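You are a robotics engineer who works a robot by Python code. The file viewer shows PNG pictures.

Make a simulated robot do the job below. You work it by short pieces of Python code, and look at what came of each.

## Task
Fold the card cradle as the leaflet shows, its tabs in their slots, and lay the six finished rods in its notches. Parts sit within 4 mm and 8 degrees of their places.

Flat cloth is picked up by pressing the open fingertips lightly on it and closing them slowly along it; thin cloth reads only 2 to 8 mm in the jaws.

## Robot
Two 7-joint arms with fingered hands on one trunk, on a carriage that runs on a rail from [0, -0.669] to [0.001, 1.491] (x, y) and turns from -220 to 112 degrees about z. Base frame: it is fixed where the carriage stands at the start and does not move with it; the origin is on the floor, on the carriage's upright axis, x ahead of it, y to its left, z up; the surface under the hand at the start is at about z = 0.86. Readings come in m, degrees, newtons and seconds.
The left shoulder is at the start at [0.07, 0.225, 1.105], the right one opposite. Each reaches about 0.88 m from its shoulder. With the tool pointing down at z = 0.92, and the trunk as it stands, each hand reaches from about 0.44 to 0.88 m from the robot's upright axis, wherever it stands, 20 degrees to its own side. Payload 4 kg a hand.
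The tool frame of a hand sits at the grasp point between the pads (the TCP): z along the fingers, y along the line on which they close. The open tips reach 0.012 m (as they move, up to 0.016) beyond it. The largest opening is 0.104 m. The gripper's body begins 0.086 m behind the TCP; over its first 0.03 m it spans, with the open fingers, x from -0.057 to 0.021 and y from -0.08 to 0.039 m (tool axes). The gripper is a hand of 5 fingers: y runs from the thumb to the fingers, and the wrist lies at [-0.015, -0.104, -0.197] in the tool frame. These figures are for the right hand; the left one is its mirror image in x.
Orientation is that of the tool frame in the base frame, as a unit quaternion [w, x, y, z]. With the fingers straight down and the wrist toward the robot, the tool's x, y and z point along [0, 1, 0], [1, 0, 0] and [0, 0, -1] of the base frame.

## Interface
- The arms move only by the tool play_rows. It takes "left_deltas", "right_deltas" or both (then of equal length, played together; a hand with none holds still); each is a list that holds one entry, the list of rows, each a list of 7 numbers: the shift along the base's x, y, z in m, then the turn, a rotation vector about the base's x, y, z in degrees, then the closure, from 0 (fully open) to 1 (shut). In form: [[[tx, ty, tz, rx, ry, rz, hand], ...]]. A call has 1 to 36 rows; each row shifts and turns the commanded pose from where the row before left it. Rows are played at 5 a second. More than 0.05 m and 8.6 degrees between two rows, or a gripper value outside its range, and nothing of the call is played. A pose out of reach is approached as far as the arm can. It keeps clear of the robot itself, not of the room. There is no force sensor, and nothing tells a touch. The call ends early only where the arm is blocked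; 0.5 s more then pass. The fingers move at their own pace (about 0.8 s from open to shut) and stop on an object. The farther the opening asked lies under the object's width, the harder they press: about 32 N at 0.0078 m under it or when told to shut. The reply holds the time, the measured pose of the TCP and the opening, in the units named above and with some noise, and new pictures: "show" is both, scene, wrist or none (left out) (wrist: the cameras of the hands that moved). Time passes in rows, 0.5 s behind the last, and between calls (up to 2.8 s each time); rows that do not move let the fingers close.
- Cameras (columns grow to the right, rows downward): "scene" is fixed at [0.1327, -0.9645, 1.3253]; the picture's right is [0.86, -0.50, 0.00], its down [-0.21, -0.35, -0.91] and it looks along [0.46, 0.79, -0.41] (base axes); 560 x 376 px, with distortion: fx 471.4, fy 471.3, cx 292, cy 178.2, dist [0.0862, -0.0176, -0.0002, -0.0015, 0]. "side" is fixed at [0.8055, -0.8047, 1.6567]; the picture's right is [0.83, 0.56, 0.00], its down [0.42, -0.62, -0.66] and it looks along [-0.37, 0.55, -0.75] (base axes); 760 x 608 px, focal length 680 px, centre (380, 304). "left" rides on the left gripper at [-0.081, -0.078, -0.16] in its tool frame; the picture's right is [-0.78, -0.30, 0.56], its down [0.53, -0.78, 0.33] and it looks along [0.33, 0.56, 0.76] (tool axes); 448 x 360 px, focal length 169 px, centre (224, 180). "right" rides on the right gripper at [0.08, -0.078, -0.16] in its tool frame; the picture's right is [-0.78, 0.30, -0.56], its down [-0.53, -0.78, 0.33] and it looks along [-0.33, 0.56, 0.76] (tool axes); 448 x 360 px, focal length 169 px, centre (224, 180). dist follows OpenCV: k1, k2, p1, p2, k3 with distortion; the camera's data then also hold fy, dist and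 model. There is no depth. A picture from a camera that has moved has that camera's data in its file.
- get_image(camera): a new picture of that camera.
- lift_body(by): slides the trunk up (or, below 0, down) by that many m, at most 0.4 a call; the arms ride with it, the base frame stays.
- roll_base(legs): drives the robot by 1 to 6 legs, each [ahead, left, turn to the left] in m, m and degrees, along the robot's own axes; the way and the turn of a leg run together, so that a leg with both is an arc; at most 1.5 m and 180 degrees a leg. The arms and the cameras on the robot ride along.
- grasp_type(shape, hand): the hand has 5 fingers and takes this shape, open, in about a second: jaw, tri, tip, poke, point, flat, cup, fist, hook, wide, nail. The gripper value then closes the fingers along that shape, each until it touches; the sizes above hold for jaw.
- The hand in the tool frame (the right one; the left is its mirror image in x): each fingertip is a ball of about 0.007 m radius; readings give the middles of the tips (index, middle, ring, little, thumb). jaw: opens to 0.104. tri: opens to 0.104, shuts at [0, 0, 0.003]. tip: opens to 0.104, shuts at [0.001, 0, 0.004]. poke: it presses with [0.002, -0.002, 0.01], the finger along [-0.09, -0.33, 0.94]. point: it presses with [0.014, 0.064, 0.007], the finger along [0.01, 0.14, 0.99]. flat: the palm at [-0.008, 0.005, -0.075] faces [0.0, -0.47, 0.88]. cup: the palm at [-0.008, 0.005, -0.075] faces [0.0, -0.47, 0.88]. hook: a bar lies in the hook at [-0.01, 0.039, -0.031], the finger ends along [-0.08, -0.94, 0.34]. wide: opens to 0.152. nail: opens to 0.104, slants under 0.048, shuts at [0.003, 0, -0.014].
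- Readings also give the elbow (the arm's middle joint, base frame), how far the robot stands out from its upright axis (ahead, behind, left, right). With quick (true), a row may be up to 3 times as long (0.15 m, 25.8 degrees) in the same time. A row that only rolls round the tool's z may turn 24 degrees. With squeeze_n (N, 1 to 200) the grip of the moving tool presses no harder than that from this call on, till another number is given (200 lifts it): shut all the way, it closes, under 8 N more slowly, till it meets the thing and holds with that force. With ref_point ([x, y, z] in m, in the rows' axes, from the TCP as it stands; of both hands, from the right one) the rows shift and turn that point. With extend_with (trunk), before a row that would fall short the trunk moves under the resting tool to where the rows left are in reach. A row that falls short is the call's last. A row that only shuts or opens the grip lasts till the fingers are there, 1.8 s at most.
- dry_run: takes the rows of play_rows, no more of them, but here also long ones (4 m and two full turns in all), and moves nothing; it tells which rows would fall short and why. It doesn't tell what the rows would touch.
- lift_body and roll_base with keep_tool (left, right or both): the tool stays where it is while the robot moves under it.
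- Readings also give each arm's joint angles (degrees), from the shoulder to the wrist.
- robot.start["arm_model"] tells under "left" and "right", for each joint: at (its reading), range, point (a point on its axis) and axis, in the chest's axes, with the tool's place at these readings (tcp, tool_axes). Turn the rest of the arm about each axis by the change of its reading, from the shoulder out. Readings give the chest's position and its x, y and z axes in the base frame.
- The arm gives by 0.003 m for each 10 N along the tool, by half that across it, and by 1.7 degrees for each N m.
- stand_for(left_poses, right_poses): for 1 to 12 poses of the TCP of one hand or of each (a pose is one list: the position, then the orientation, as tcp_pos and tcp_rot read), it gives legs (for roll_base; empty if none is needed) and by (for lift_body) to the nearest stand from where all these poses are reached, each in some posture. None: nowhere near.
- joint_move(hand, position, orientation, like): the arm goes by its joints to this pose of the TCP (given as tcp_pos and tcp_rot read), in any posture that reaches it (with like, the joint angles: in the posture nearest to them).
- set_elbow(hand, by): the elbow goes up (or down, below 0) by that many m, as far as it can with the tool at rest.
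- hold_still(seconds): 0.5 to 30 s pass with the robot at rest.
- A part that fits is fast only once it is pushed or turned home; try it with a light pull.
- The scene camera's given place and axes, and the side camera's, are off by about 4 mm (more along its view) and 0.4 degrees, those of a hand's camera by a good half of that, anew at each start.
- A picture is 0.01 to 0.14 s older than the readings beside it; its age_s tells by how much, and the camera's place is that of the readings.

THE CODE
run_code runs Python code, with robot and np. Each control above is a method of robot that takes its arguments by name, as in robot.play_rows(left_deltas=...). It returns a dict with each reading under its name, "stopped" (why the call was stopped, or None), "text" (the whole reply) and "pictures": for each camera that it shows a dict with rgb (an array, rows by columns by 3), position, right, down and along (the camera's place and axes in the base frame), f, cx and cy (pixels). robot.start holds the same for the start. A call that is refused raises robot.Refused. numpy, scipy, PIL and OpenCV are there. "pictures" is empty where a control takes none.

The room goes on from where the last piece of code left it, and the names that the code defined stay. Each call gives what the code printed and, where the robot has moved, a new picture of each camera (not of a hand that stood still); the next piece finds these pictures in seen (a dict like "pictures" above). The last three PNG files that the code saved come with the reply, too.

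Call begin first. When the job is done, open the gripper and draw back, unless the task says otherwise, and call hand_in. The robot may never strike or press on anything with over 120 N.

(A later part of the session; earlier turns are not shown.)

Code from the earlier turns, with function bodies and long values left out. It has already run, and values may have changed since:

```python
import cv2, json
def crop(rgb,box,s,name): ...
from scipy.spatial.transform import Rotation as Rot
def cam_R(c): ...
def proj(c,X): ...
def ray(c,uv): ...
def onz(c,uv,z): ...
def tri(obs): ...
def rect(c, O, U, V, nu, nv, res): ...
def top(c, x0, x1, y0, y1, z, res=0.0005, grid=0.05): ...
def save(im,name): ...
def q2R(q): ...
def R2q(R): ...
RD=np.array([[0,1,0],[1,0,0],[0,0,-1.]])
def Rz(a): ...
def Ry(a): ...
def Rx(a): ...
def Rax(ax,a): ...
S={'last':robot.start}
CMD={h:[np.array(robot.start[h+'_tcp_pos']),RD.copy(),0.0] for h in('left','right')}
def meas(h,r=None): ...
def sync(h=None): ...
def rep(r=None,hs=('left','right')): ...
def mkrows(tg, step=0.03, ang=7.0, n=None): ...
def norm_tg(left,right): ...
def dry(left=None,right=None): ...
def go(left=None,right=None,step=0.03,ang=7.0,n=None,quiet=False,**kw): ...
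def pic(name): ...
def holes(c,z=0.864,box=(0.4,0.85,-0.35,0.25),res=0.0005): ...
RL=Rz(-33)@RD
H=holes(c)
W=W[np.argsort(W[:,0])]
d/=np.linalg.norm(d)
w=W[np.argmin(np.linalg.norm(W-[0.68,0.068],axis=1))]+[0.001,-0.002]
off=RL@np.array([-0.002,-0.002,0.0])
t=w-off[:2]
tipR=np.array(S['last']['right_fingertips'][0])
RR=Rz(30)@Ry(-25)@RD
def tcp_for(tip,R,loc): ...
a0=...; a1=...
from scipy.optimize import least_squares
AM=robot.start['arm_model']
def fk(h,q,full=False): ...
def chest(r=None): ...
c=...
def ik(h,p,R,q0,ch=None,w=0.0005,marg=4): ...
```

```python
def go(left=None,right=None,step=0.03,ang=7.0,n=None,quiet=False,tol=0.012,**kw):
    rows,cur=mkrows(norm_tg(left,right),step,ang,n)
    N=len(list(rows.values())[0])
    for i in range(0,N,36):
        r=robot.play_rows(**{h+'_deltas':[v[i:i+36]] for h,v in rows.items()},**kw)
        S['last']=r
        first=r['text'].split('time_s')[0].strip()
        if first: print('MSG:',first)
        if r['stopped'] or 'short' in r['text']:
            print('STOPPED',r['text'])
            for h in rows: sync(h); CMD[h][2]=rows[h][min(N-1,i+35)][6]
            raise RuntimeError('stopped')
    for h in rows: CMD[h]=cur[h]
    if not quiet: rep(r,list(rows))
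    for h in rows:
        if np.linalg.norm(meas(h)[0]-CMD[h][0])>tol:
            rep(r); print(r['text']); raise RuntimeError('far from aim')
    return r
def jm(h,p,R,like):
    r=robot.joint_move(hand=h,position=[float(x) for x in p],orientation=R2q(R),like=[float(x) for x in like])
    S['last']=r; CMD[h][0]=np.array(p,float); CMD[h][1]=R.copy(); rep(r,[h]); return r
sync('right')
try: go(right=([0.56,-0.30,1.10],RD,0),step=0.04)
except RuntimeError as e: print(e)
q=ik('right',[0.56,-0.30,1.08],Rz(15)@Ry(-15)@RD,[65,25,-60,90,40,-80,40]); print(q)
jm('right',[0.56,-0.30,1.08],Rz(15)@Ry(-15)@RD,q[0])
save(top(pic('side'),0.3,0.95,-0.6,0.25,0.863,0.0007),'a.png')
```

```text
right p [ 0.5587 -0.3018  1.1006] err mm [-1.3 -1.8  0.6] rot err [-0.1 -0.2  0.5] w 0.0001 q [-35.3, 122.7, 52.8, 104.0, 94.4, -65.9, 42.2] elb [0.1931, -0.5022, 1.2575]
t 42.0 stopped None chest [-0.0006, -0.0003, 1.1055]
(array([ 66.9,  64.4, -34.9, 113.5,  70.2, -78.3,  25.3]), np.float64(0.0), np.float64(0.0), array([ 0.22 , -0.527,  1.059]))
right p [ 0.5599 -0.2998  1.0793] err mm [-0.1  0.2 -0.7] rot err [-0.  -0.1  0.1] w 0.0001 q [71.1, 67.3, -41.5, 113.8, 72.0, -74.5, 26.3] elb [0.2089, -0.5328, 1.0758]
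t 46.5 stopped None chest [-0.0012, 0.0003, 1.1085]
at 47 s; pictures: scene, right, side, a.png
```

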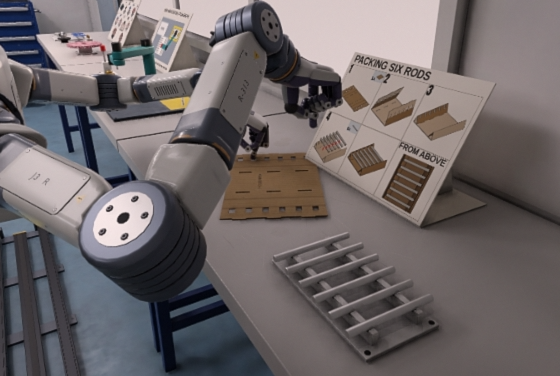

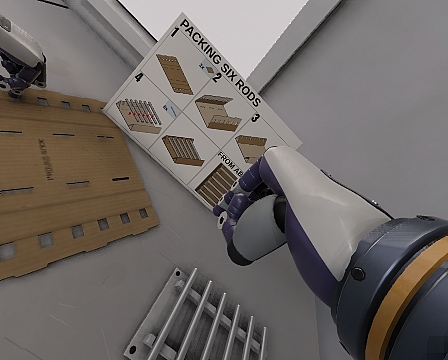

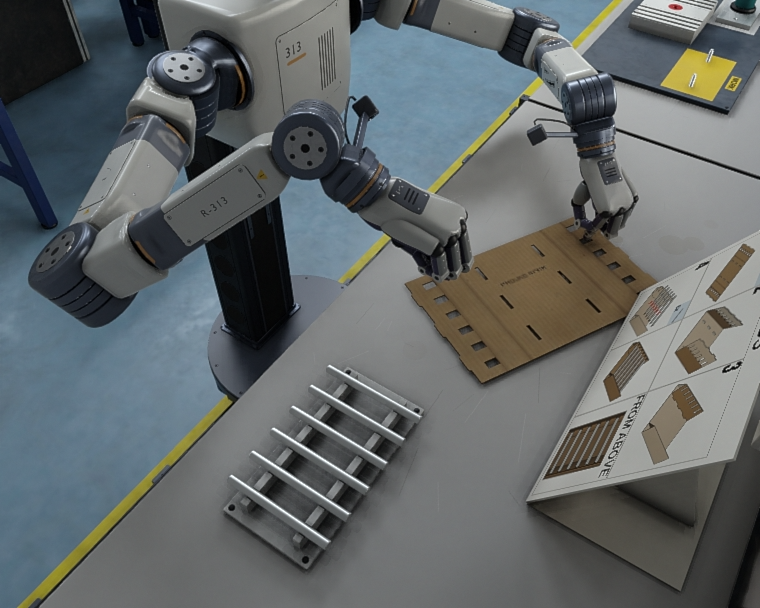

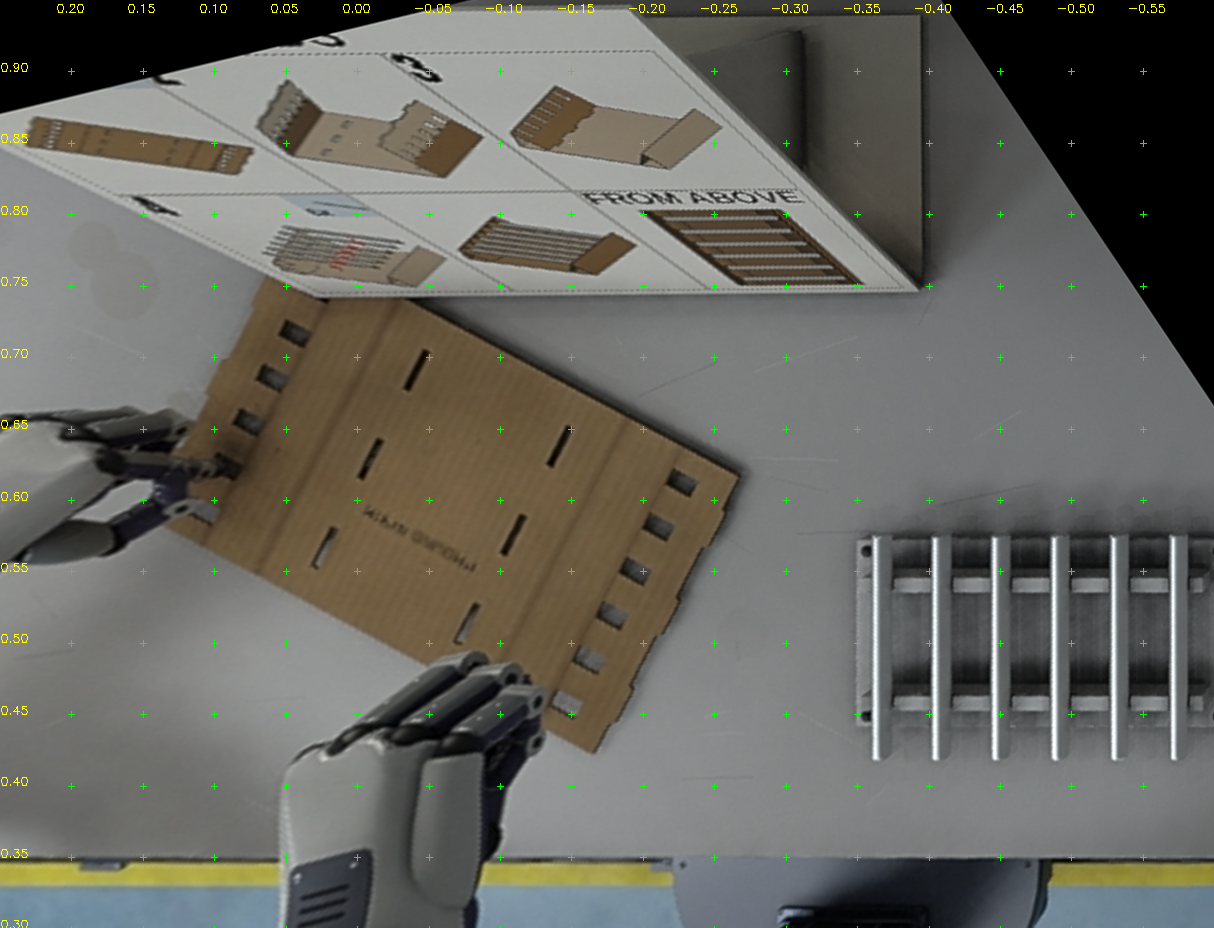

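```python
tipR=np.array([0.003,-0.001,0.003])
wp=[(tcp_for([0.68,-0.08,0.97],RR,tipR),RR,0),(tcp_for([0.73,0.012,0.887],RR,tipR),RR,0)]
r=dry(right=wp)
assert 'every row is in reach' in r['text']
go(right=wp,step=0.03)
go(right=(tcp_for([0.748,0.012,0.885],RR,tipR),RR,0),step=0.006)
print(S['last']['right_fingertips'][0])
save(top(pic('side'),0.3,0.95,-0.6,0.25,0.863,0.0007),'a.png')
```

```text
every row is in reach
right fingertips at the last pose, as now bent (base frame): [[0.73, 0.012, 0.887], [0.715, -0.01, 0.931], [0.718, -0.027, 0.937], [0.72, -0.04, 0.942], [0.711, 0.004, 0.926]]
right p [0.7302 0.0098 0.8895] err mm [-1.   0.6 -0.6] rot err [-0.2  0.  -0.1] w 0.0001 q [62.6, 18.9, -60.0, 78.5, 35.5, -45.0, 27.0] elb [0.3635, -0.3186, 0.9636]
t 52.1 stopped None chest [0.0005, 0.0001, 1.106]
right p [0.7477 0.0098 0.8892] err mm [-1.5  0.6  1.1] rot err [-0.2  0.   0. ] w 0.0001 q [64.7, 17.4, -61.3, 73.1, 38.3, -42.2, 24.7] elb [0.3749, -0.3123, 0.9724]
t 53.4 stopped None chest [0.0002, 0.0003, 1.1057]
[0.0028, -0.0014, 0.0019]
at 54 s; pictures: scene, right, side, a.png
```

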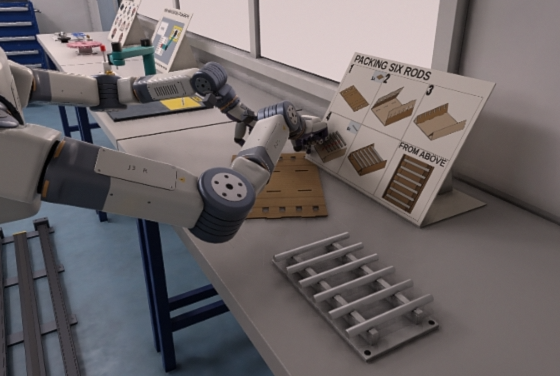

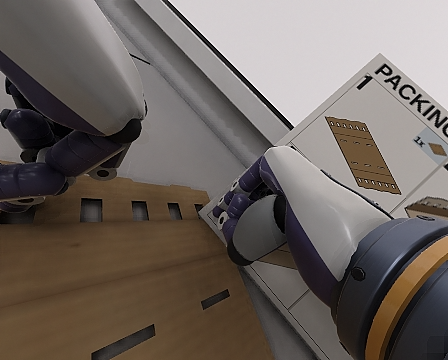

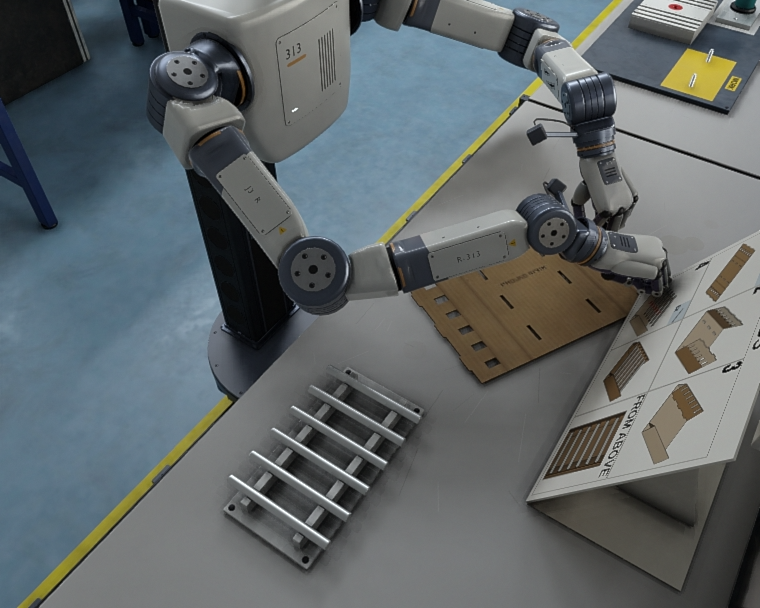

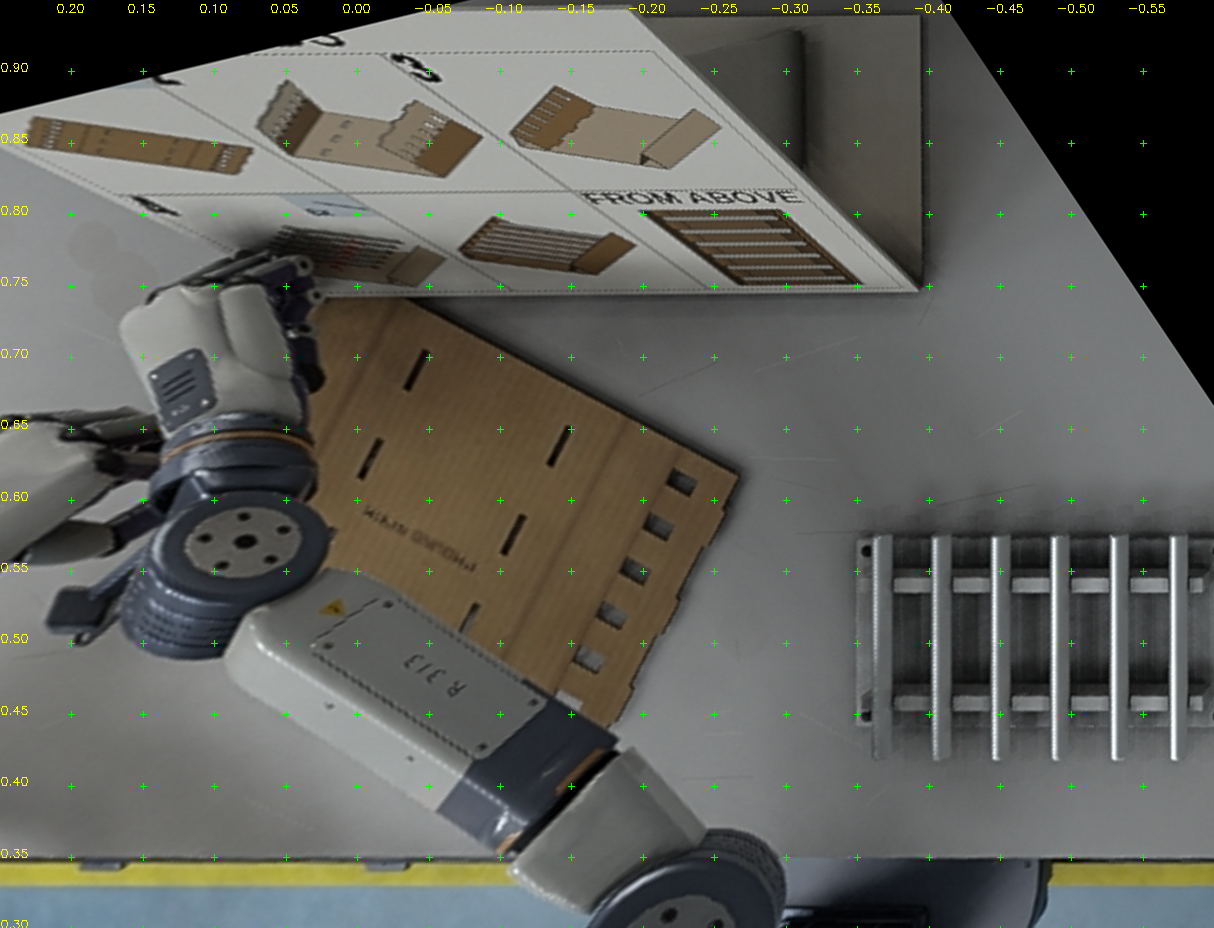

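```python
d2=np.array([-0.95,0.31,0])
for k in range(2):
    go(left=(CMD['left'][0]+0.006*d2,RL,0),step=0.003,quiet=True)
    rep(); print(S['last']['left_fingertips'][0],S['last']['right_fingertips'][0])
save(top(pic('side'),0.3,0.95,-0.6,0.25,0.863,0.0007),'a.png')
```

```text
left p [0.6216 0.098  0.8711] err mm [-1.3 -0.1  3.1] rot err [-0.1 -0.1 -0.2] w 0.0001 q [67.7, 35.2, -64.8, 94.2, 59.7, -67.8, 21.0] elb [0.3386, 0.4077, 1.0028]
right p [0.7486 0.009  0.8888] err mm [-0.6 -0.2  0.7] rot err [-0.2 -0.1 -0.2] w 0.0001 q [64.7, 17.5, -61.3, 73.1, 38.3, -42.2, 24.7] elb [0.3695, -0.3115, 0.9718]
t 57.3 stopped None chest [-0.0005, 0.0006, 1.1044]
[-0.0026, -0.0016, 0.0015] [0.0021, 0.0008, 0.0032]
left p [0.6173 0.0989 0.8705] err mm [ 0.1 -1.   2.5] rot err [ 0.  -0.3 -0. ] w 0.0001 q [67.4, 36.0, -64.7, 95.8, 59.4, -67.8, 21.8] elb [0.3375, 0.4088, 1.0041]
right p [0.7478 0.0094 0.8893] err mm [-1.4  0.2  1.2] rot err [-0.1 -0.1 -0. ] w 0.0001 q [64.7, 17.4, -61.3, 73.1, 38.3, -42.2, 24.8] elb [0.3726, -0.3101, 0.9755]
t 58.2 stopped None chest [-0.0002, 0.0003, 1.1044]
[-0.0025, -0.0005, 0.0021] [0.0021, 0.0008, 0.0032]
at 58 s; pictures: scene, left, side, a.png
```

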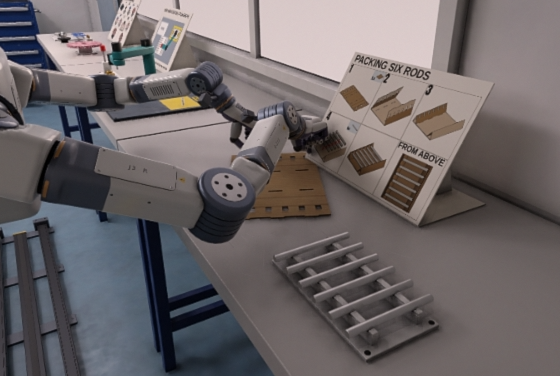

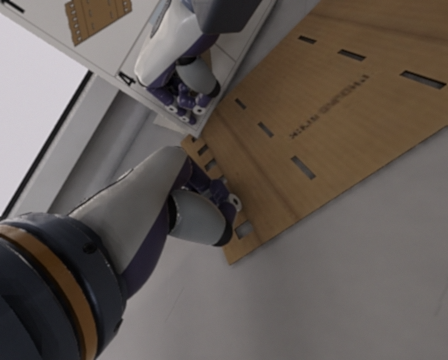

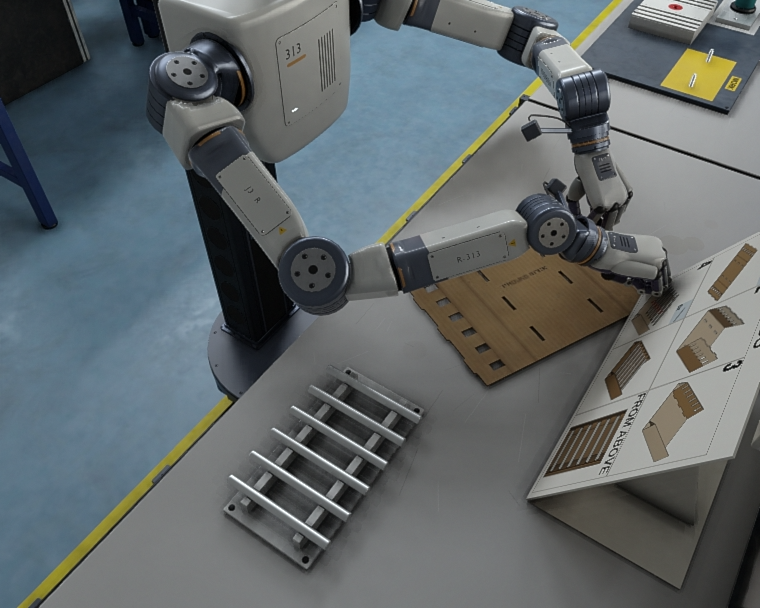

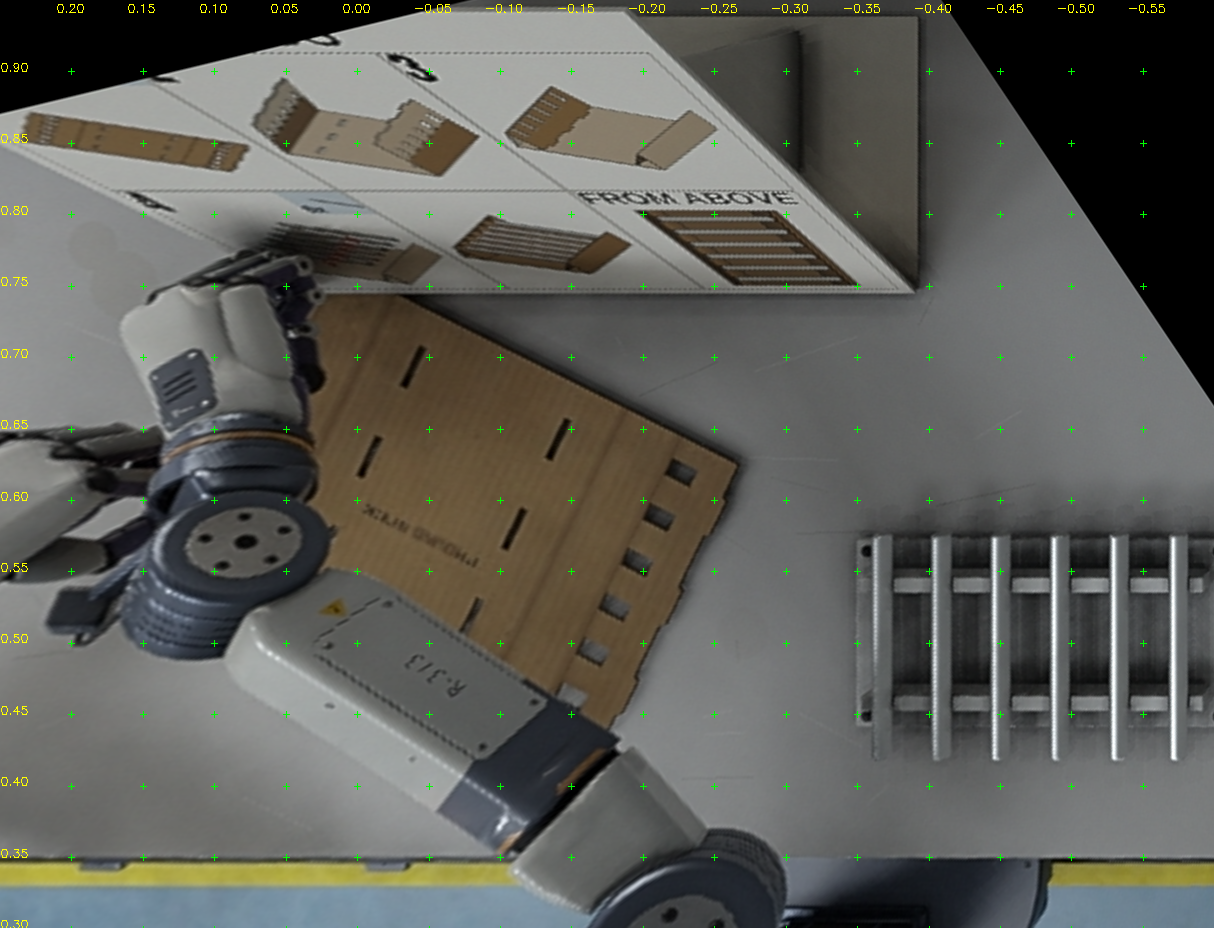

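```python
cr=pic('right'); cl=seen['left']
crop(cr['rgb'],(0,100,260,300),5,'a.png')
crop(cl['rgb'],(130,70,330,280),5,'b.png')
rep()
```

```text
left p [0.6173 0.0989 0.8705] err mm [ 0.1 -1.   2.5] rot err [ 0.  -0.3 -0. ] w 0.0001 q [67.4, 36.0, -64.7, 95.8, 59.4, -67.8, 21.8] elb [0.3375, 0.4088, 1.0041]
right p [0.7478 0.0094 0.8893] err mm [-1.4  0.2  1.2] rot err [-0.1 -0.1 -0. ] w 0.0001 q [64.7, 17.4, -61.3, 73.1, 38.3, -42.2, 24.8] elb [0.3726, -0.3101, 0.9755]
t 58.2 stopped None chest [-0.0002, 0.0003, 1.1044]
at 60 s; pictures: a.png, b.png
```

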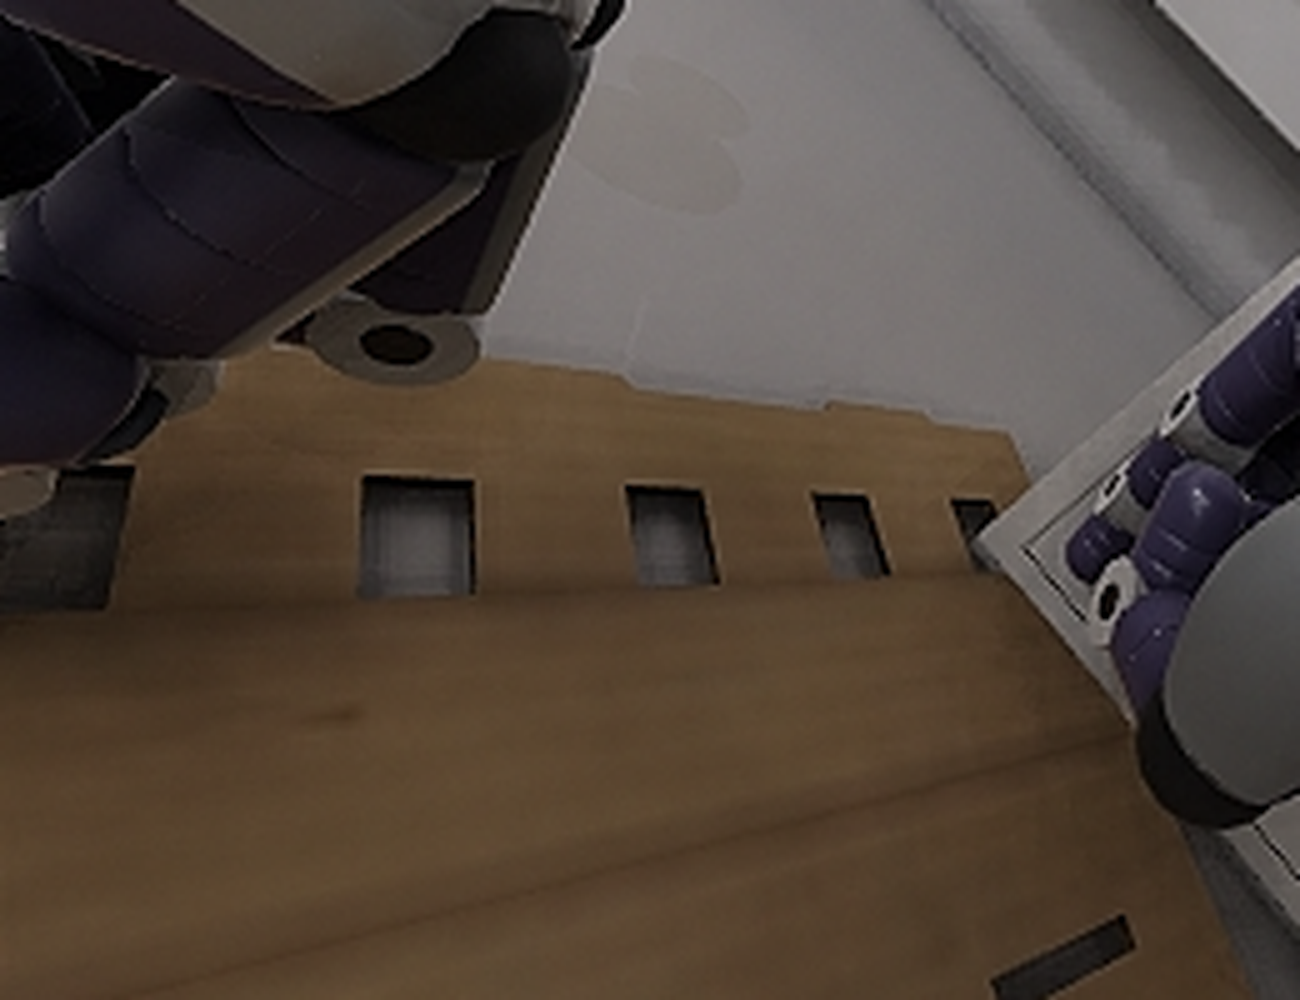

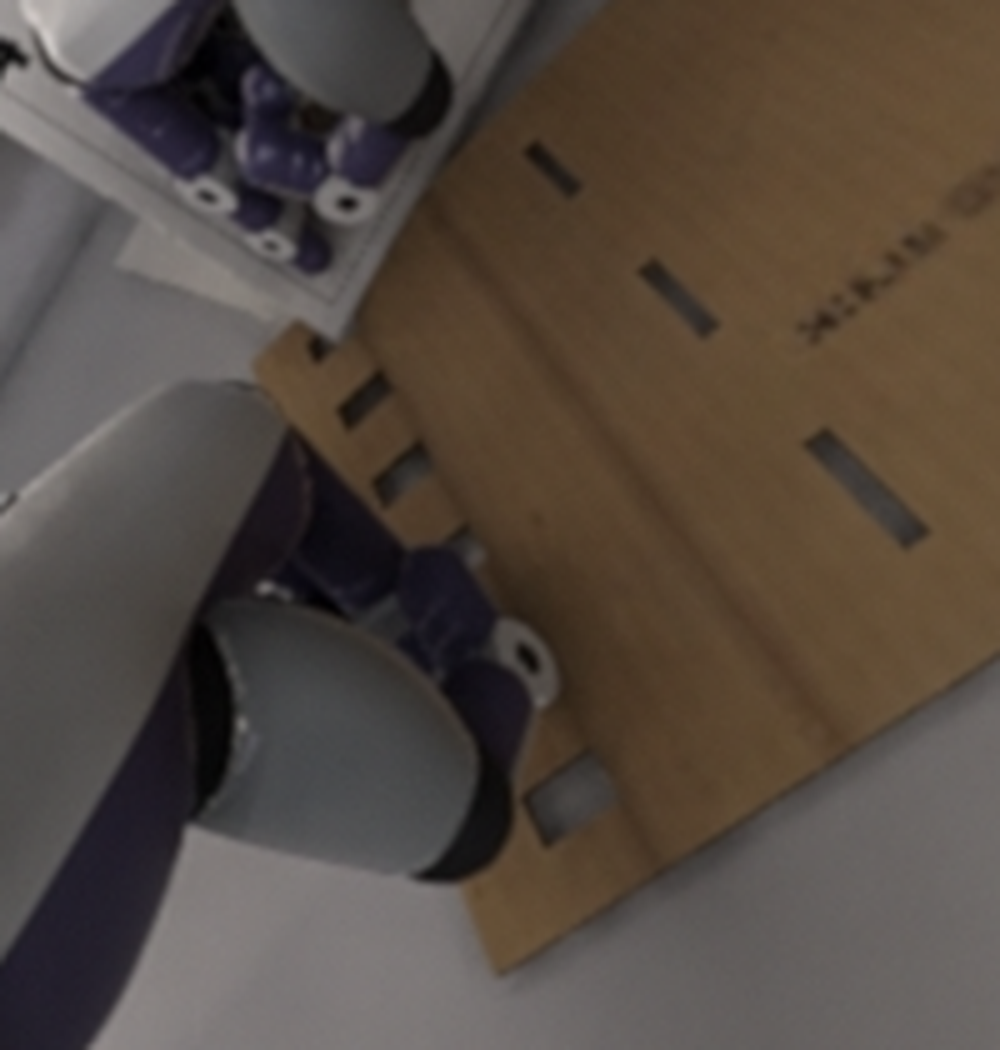

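```python
p=CMD['left'][0].copy(); p[2]=0.863
go(left=(p,RL,0),step=0.003); print(S['last']['left_fingertips'][0])
d3=np.array([0.86,-0.51,0])
for k in range(4):
    go(right=(CMD['right'][0]+0.004*d3,RR,0),step=0.002,quiet=True)
    rep(); print(S['last']['left_fingertips'][0],S['last']['right_fingertips'][0])
    if np.linalg.norm(meas('right')[0]-CMD['right'][0])>0.007: break
save(top(pic('side'),0.3,0.95,-0.6,0.25,0.863,0.0007),'a.png')
crop(pic('left')['rgb'],(130,70,330,280),5,'b.png')
```

```text
left p [0.6178 0.0997 0.8705] err mm [ 0.6 -0.2  7.5] rot err [ 0.  -0.3 -0. ] w 0.0001 q [67.2, 36.0, -64.7, 95.7, 59.2, -67.7, 21.8] elb [0.3375, 0.4088, 1.0041]
t 63.4 stopped None chest [-0.001, 0.0005, 1.1044]
[-0.0028, -0.003, 0.0025]
left p [0.6176 0.0997 0.8706] err mm [ 0.4 -0.2  7.6] rot err [ 0.  -0.3 -0. ] w 0.0001 q [67.2, 36.0, -64.7, 95.7, 59.2, -67.7, 21.8] elb [0.3363, 0.4105, 1.0012]
right p [0.7506 0.0091 0.8901] err mm [-2.   1.9  2. ] rot err [-0.1 -0.1 -0. ] w 0.0001 q [64.9, 17.4, -61.3, 72.4, 39.0, -41.8, 24.1] elb [0.3716, -0.3135, 0.9756]
t 64.2 stopped None chest [-0.0014, -0.0002, 1.1054]
[-0.0028, -0.003, 0.0025] [0.0022, -0.0007, 0.003]
left p [0.6175 0.0996 0.8706] err mm [ 0.3 -0.3  7.6] rot err [-0.1 -0.5 -0. ] w 0.0001 q [67.2, 36.0, -64.7, 95.7, 59.2, -67.7, 21.8] elb [0.3363, 0.4105, 1.0012]
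right p [0.7524 0.0063 0.89  ] err mm [-3.7  1.2  1.9] rot err [-0.  -0.1  0. ] w 0.0001 q [65.1, 17.3, -61.3, 71.8, 39.7, -41.4, 23.4] elb [0.3711, -0.3096, 0.9749]
t 65.0 stopped None chest [-0.0018, -0.0, 1.1054]
[-0.0028, -0.003, 0.0025] [0.0035, -0.0017, 0.0022]
left p [0.6178 0.0994 0.8707] err mm [ 0.6 -0.5  7.7] rot err [-0.2 -0.6 -0. ] w 0.0001 q [67.2, 35.9, -64.7, 95.6, 59.1, -67.6, 21.8] elb [0.3363, 0.4105, 1.0012]
right p [0.7558 0.0058 0.8907] err mm [-3.7  2.7  2.6] rot err [ 0.1 -0.1  0.2] w 0.0001 q [65.4, 17.1, -61.3, 70.9, 40.5, -41.0, 22.7] elb [0.3748, -0.3083, 0.9778]
t 65.9 stopped None chest [-0.0019, -0.0001, 1.1054]
[-0.0024, -0.0017, 0.0018] [0.0026, -0.0048, 0.0026]
left p [0.6178 0.0989 0.8707] err mm [ 0.6 -1.   7.7] rot err [-0.2 -0.5 -0. ] w 0.0001 q [67.2, 35.9, -64.7, 95.5, 59.0, -67.4, 21.8] elb [0.3363, 0.4105, 1.0012]
right p [0.7572 0.0054 0.8908] err mm [-5.7  4.3  2.7] rot err [0.3 0.  0.4] w 0.0001 q [65.6, 17.0, -61.3, 70.2, 41.2, -40.7, 22.0] elb [0.3773, -0.3095, 0.9769]
t 66.9 stopped None chest [-0.0019, -0.0001, 1.1054]
[-0.003, -0.001, 0.0015] [0.003, -0.003, 0.0021]
at 67 s; pictures: scene, right, side, a.png, b.png
```

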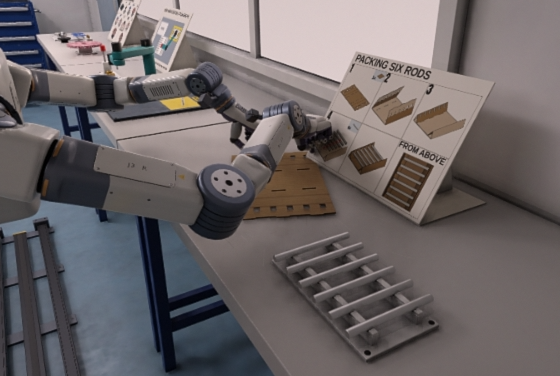

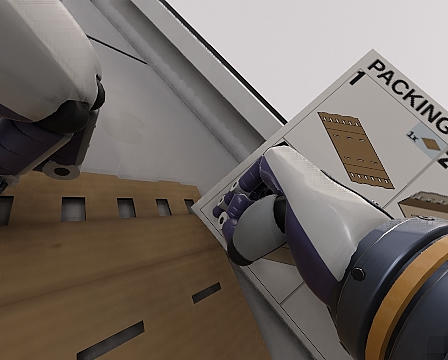

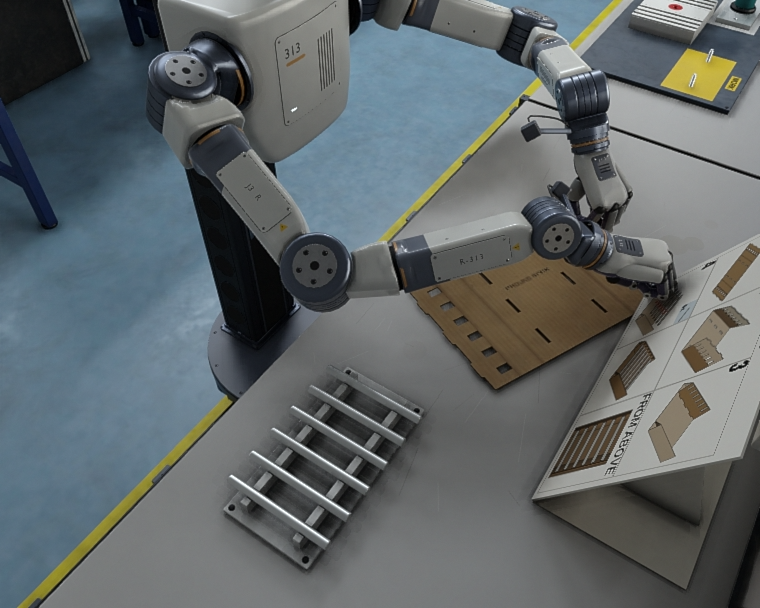

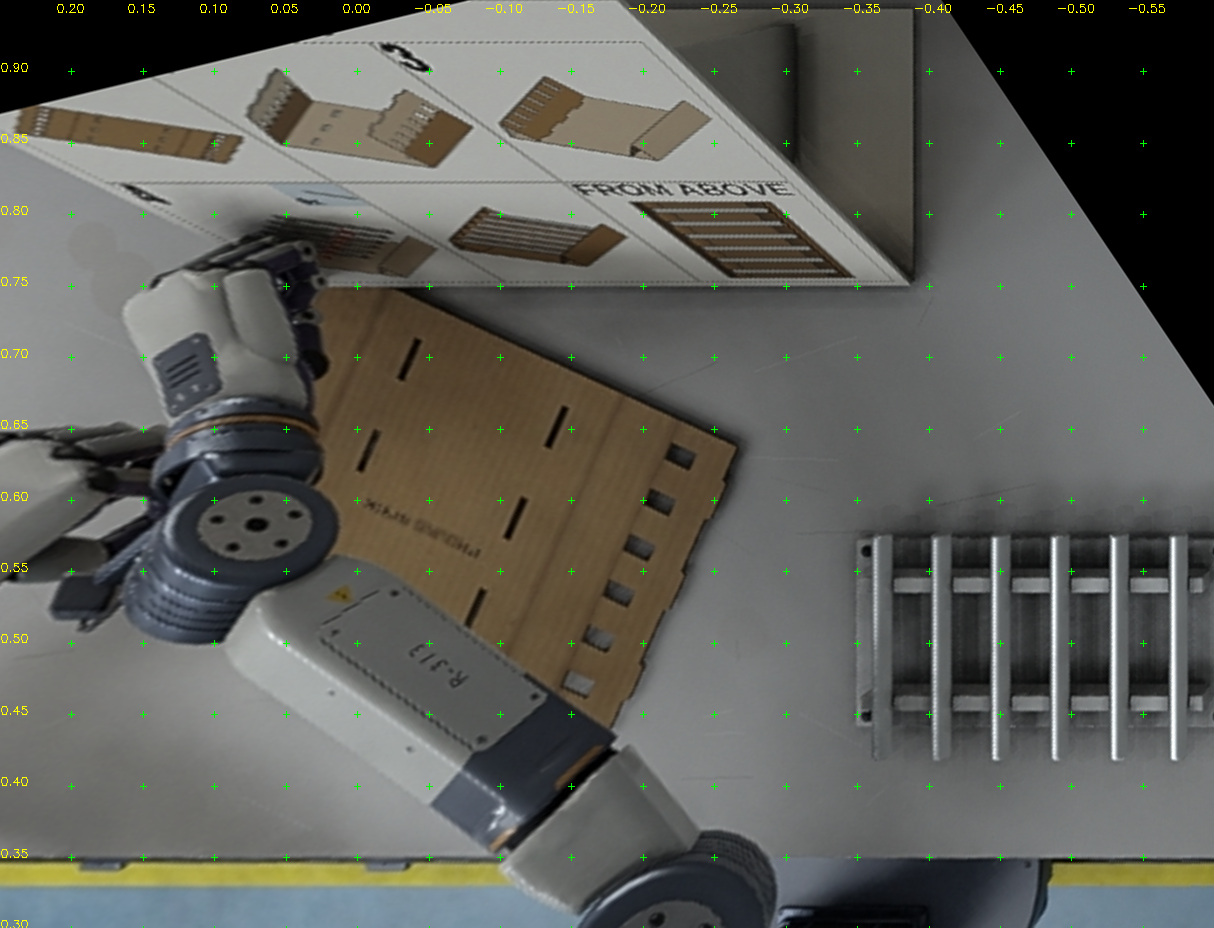

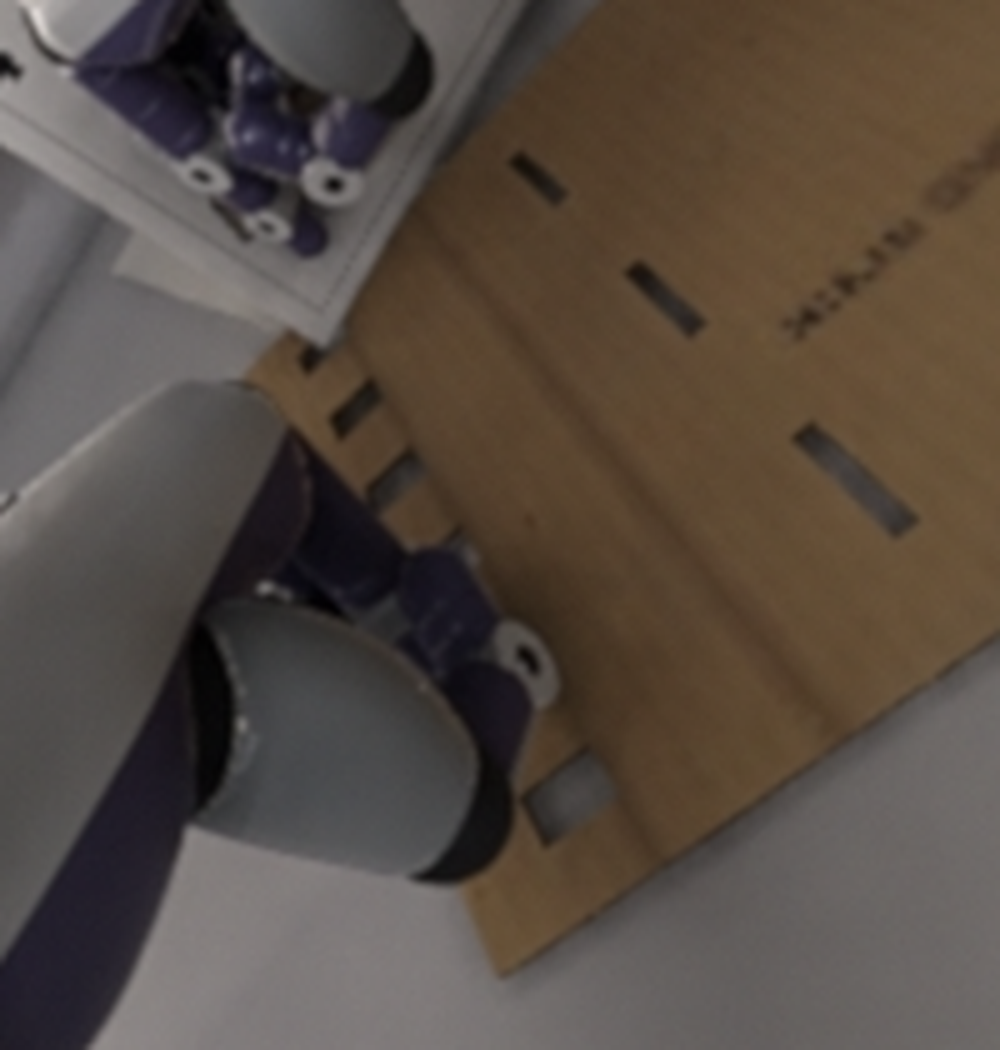

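```python
b0=pic('right'); 
S['last']=robot.hold_still(seconds=4); rep()
b1=pic('right')
save(np.hstack([top(b0,0.66,0.82,-0.08,0.10,0.864,0.00025),top(b1,0.66,0.82,-0.08,0.10,0.864,0.00025)]),'a.png')
crop(b1['rgb'],(140,160,290,310),7,'b.png')
save(top(pic('side'),0.3,0.95,-0.6,0.25,0.863,0.0007),'c.png')
```

```text
left p [0.6183 0.0985 0.871 ] err mm [ 1.1 -1.4  8. ] rot err [-0.3 -0.7 -0. ] w 0.0001 q [67.2, 35.9, -64.7, 95.6, 58.9, -67.4, 21.9] elb [0.3363, 0.4105, 1.0012]
right p [0.7587 0.0039 0.8923] err mm [-4.2  2.8  4.2] rot err [ 0.3 -0.1  0.3] w 0.0001 q [65.7, 17.0, -61.3, 70.1, 41.2, -40.5, 21.8] elb [0.3776, -0.3096, 0.976]
t 71.1 stopped None chest [-0.0017, -0.0002, 1.1054]
at 71 s; pictures: scene, side, a.png, b.png, c.png
```

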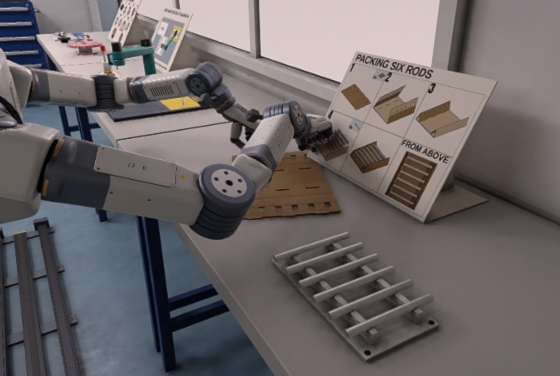

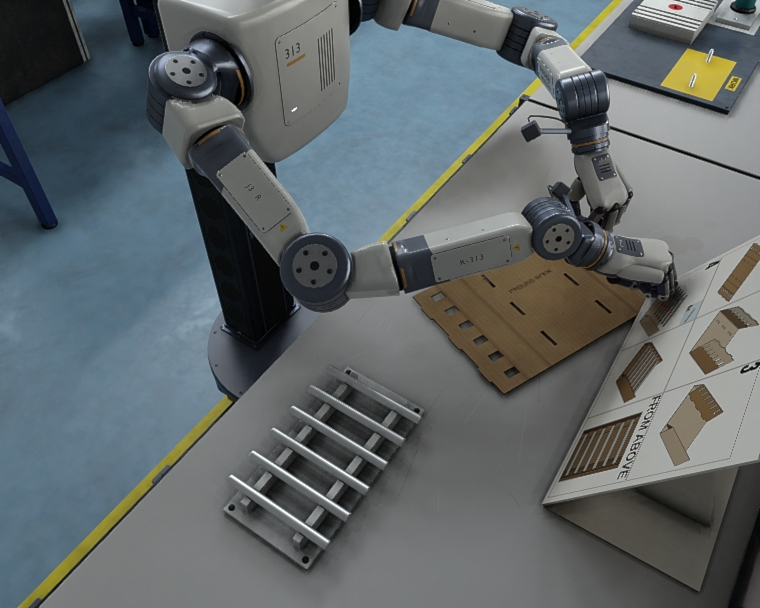

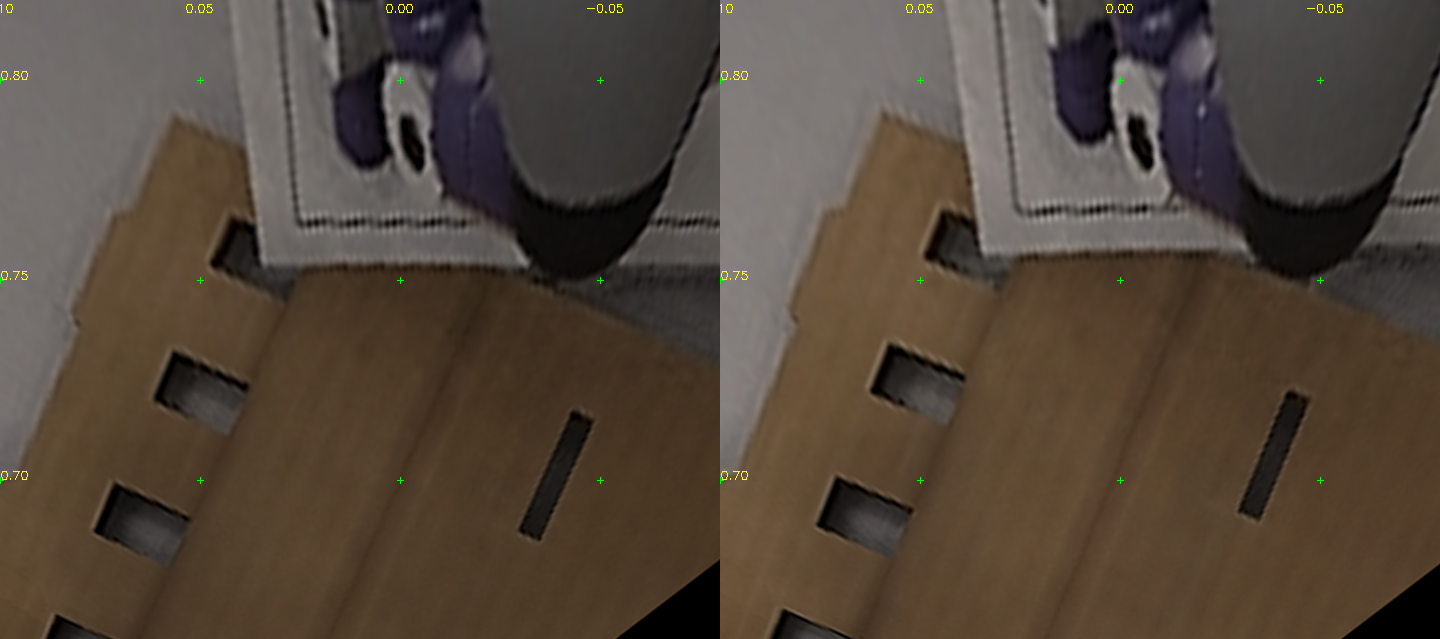

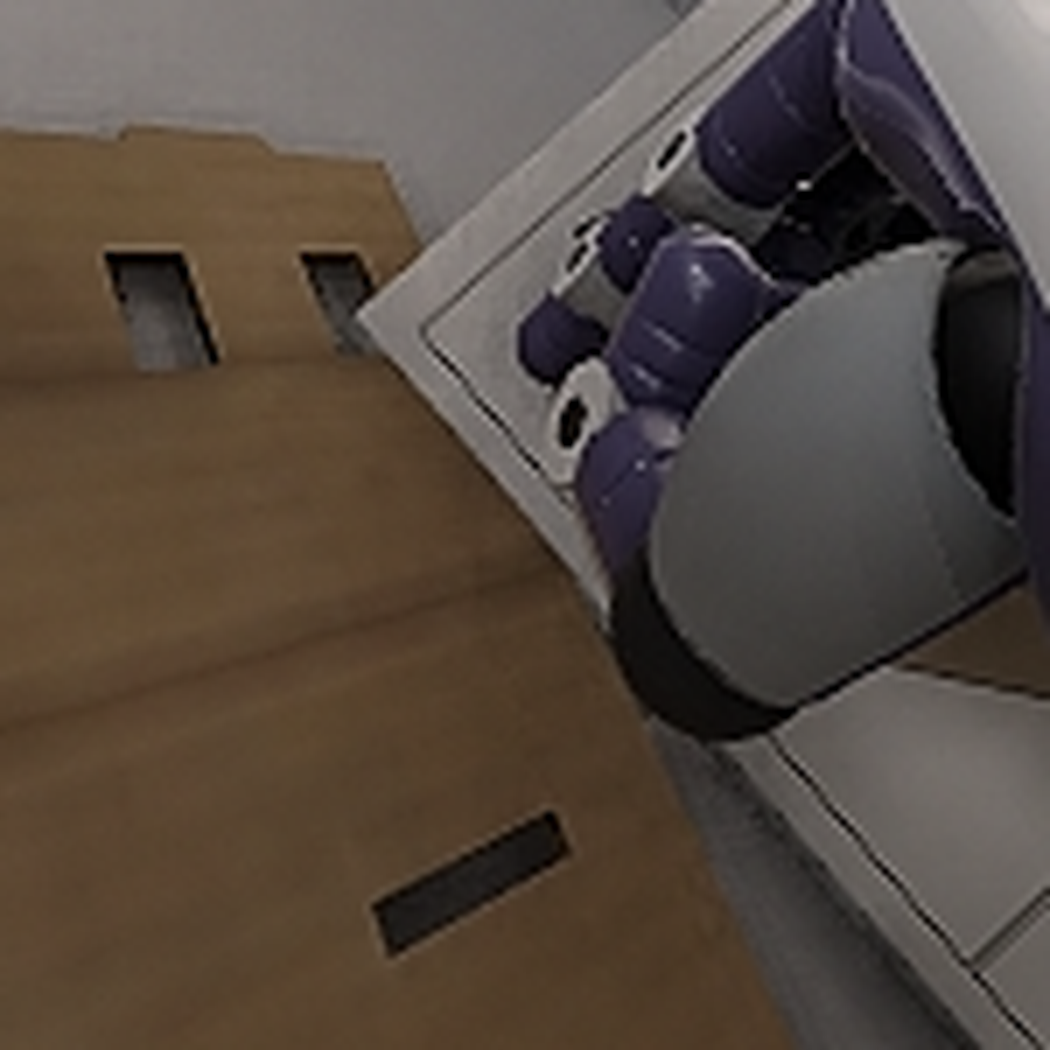

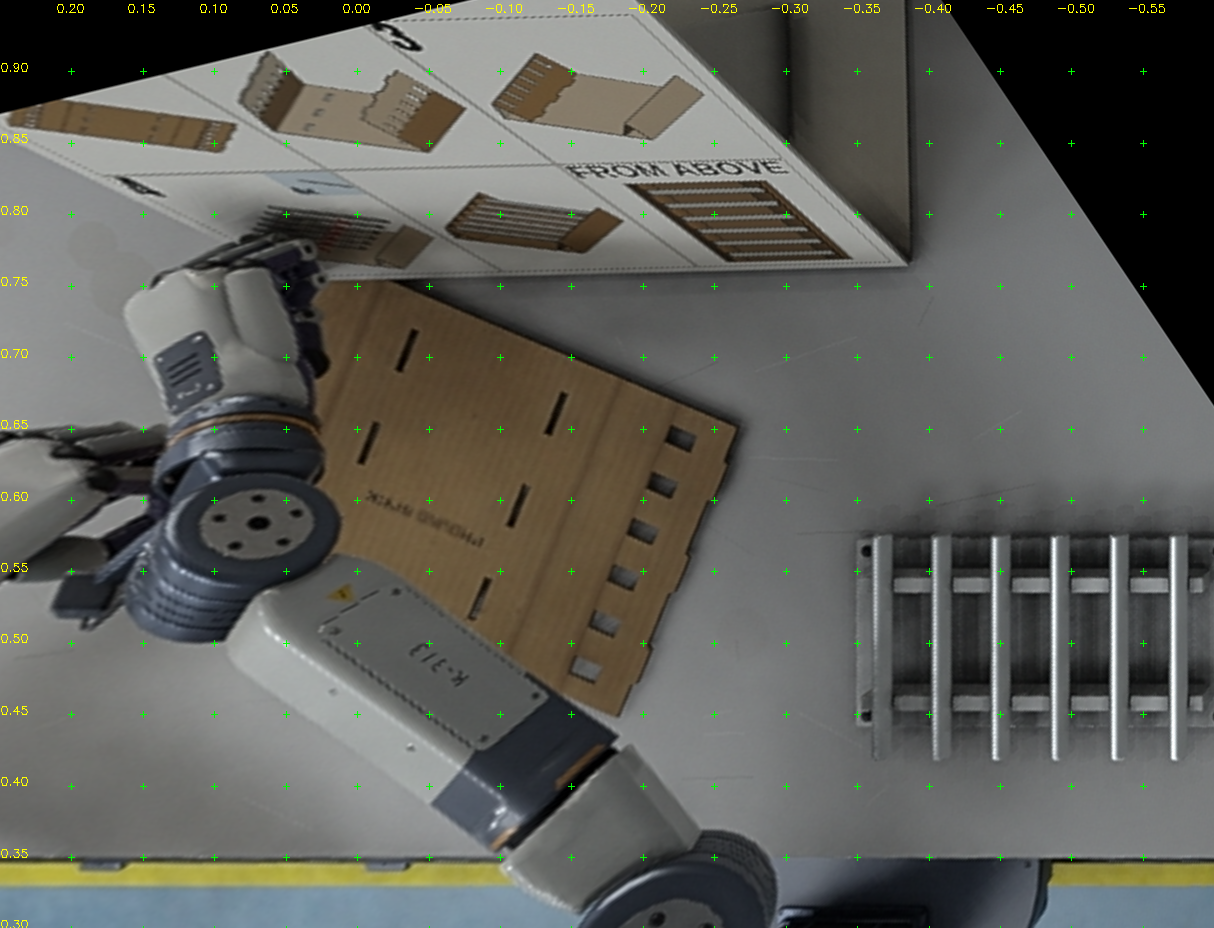

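```python
go(right=[(tcp_for([0.735,0.005,0.895],RR,tipR),RR,0),([0.66,-0.08,0.95],Rz(5)@Ry(-2)@RD,0)],left=[(CMD['left'][0]+[0,0,0.004],RL,0)]*2,step=0.03,ang=8.4)
S['last']=robot.grasp_type(shape='jaw',hand='right')
R2=Rz(5)@Ry(-1.5)@RD
go(right=[([0.66,-0.055,0.89],R2,0)],step=0.03)
go(right=[([0.66,-0.055,0.870],R2,0)],step=0.007)
print(S['last']['right_fingertips'])
b1=pic('right')
save(top(b1,0.6,0.85,-0.15,0.15,0.864,0.0003),'a.png')
save(top(pic('side'),0.3,0.95,-0.6,0.25,0.863,0.0007),'c.png')
```

```text
left p [0.6161 0.099  0.8711] err mm [-1.1 -0.9  4.1] rot err [-0.  -0.2 -0. ] w 0.0001 q [67.4, 36.0, -64.6, 95.8, 59.4, -68.1, 21.8] elb [0.3341, 0.4071, 1.004]
right p [ 0.6603 -0.0794  0.9503] err mm [0.3 0.6 0.3] rot err [0.1 0.1 0.1] w 0.0001 q [72.2, 23.1, -57.4, 89.5, 41.8, -88.4, 46.5] elb [0.3759, -0.3422, 1.0164]
t 73.4 stopped None chest [-0.0005, 0.0006, 1.1047]
right p [ 0.6598 -0.0543  0.8891] err mm [-0.2  0.7 -0.9] rot err [ 0.2 -0.   0.1] w 0.0979 q [67.6, 20.7, -61.1, 87.5, 37.3, -83.4, 49.6] elb [0.3752, -0.3275, 0.9911]
t 75.7 stopped None chest [-0.0006, 0.0006, 1.1046]
right p [ 0.6602 -0.0541  0.8741] err mm [0.2 0.9 4.1] rot err [ 0.3 -0.6 -0.1] w 0.0974 q [65.9, 20.9, -61.6, 87.5, 35.5, -81.6, 50.0] elb [0.3714, -0.3304, 0.9831]
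t 76.8 stopped None chest [-0.0015, 0.0, 1.1062]
[[0.0064, 0.0537, 0.0041], [-0.0103, 0.0589, 0.004], [-0.0276, 0.0596, 0.0015], [-0.0431, 0.0571, -0.0187], [-0.0002, -0.0596, 0.001]]
at 78 s; pictures: scene, right, side, a.png, c.png
```

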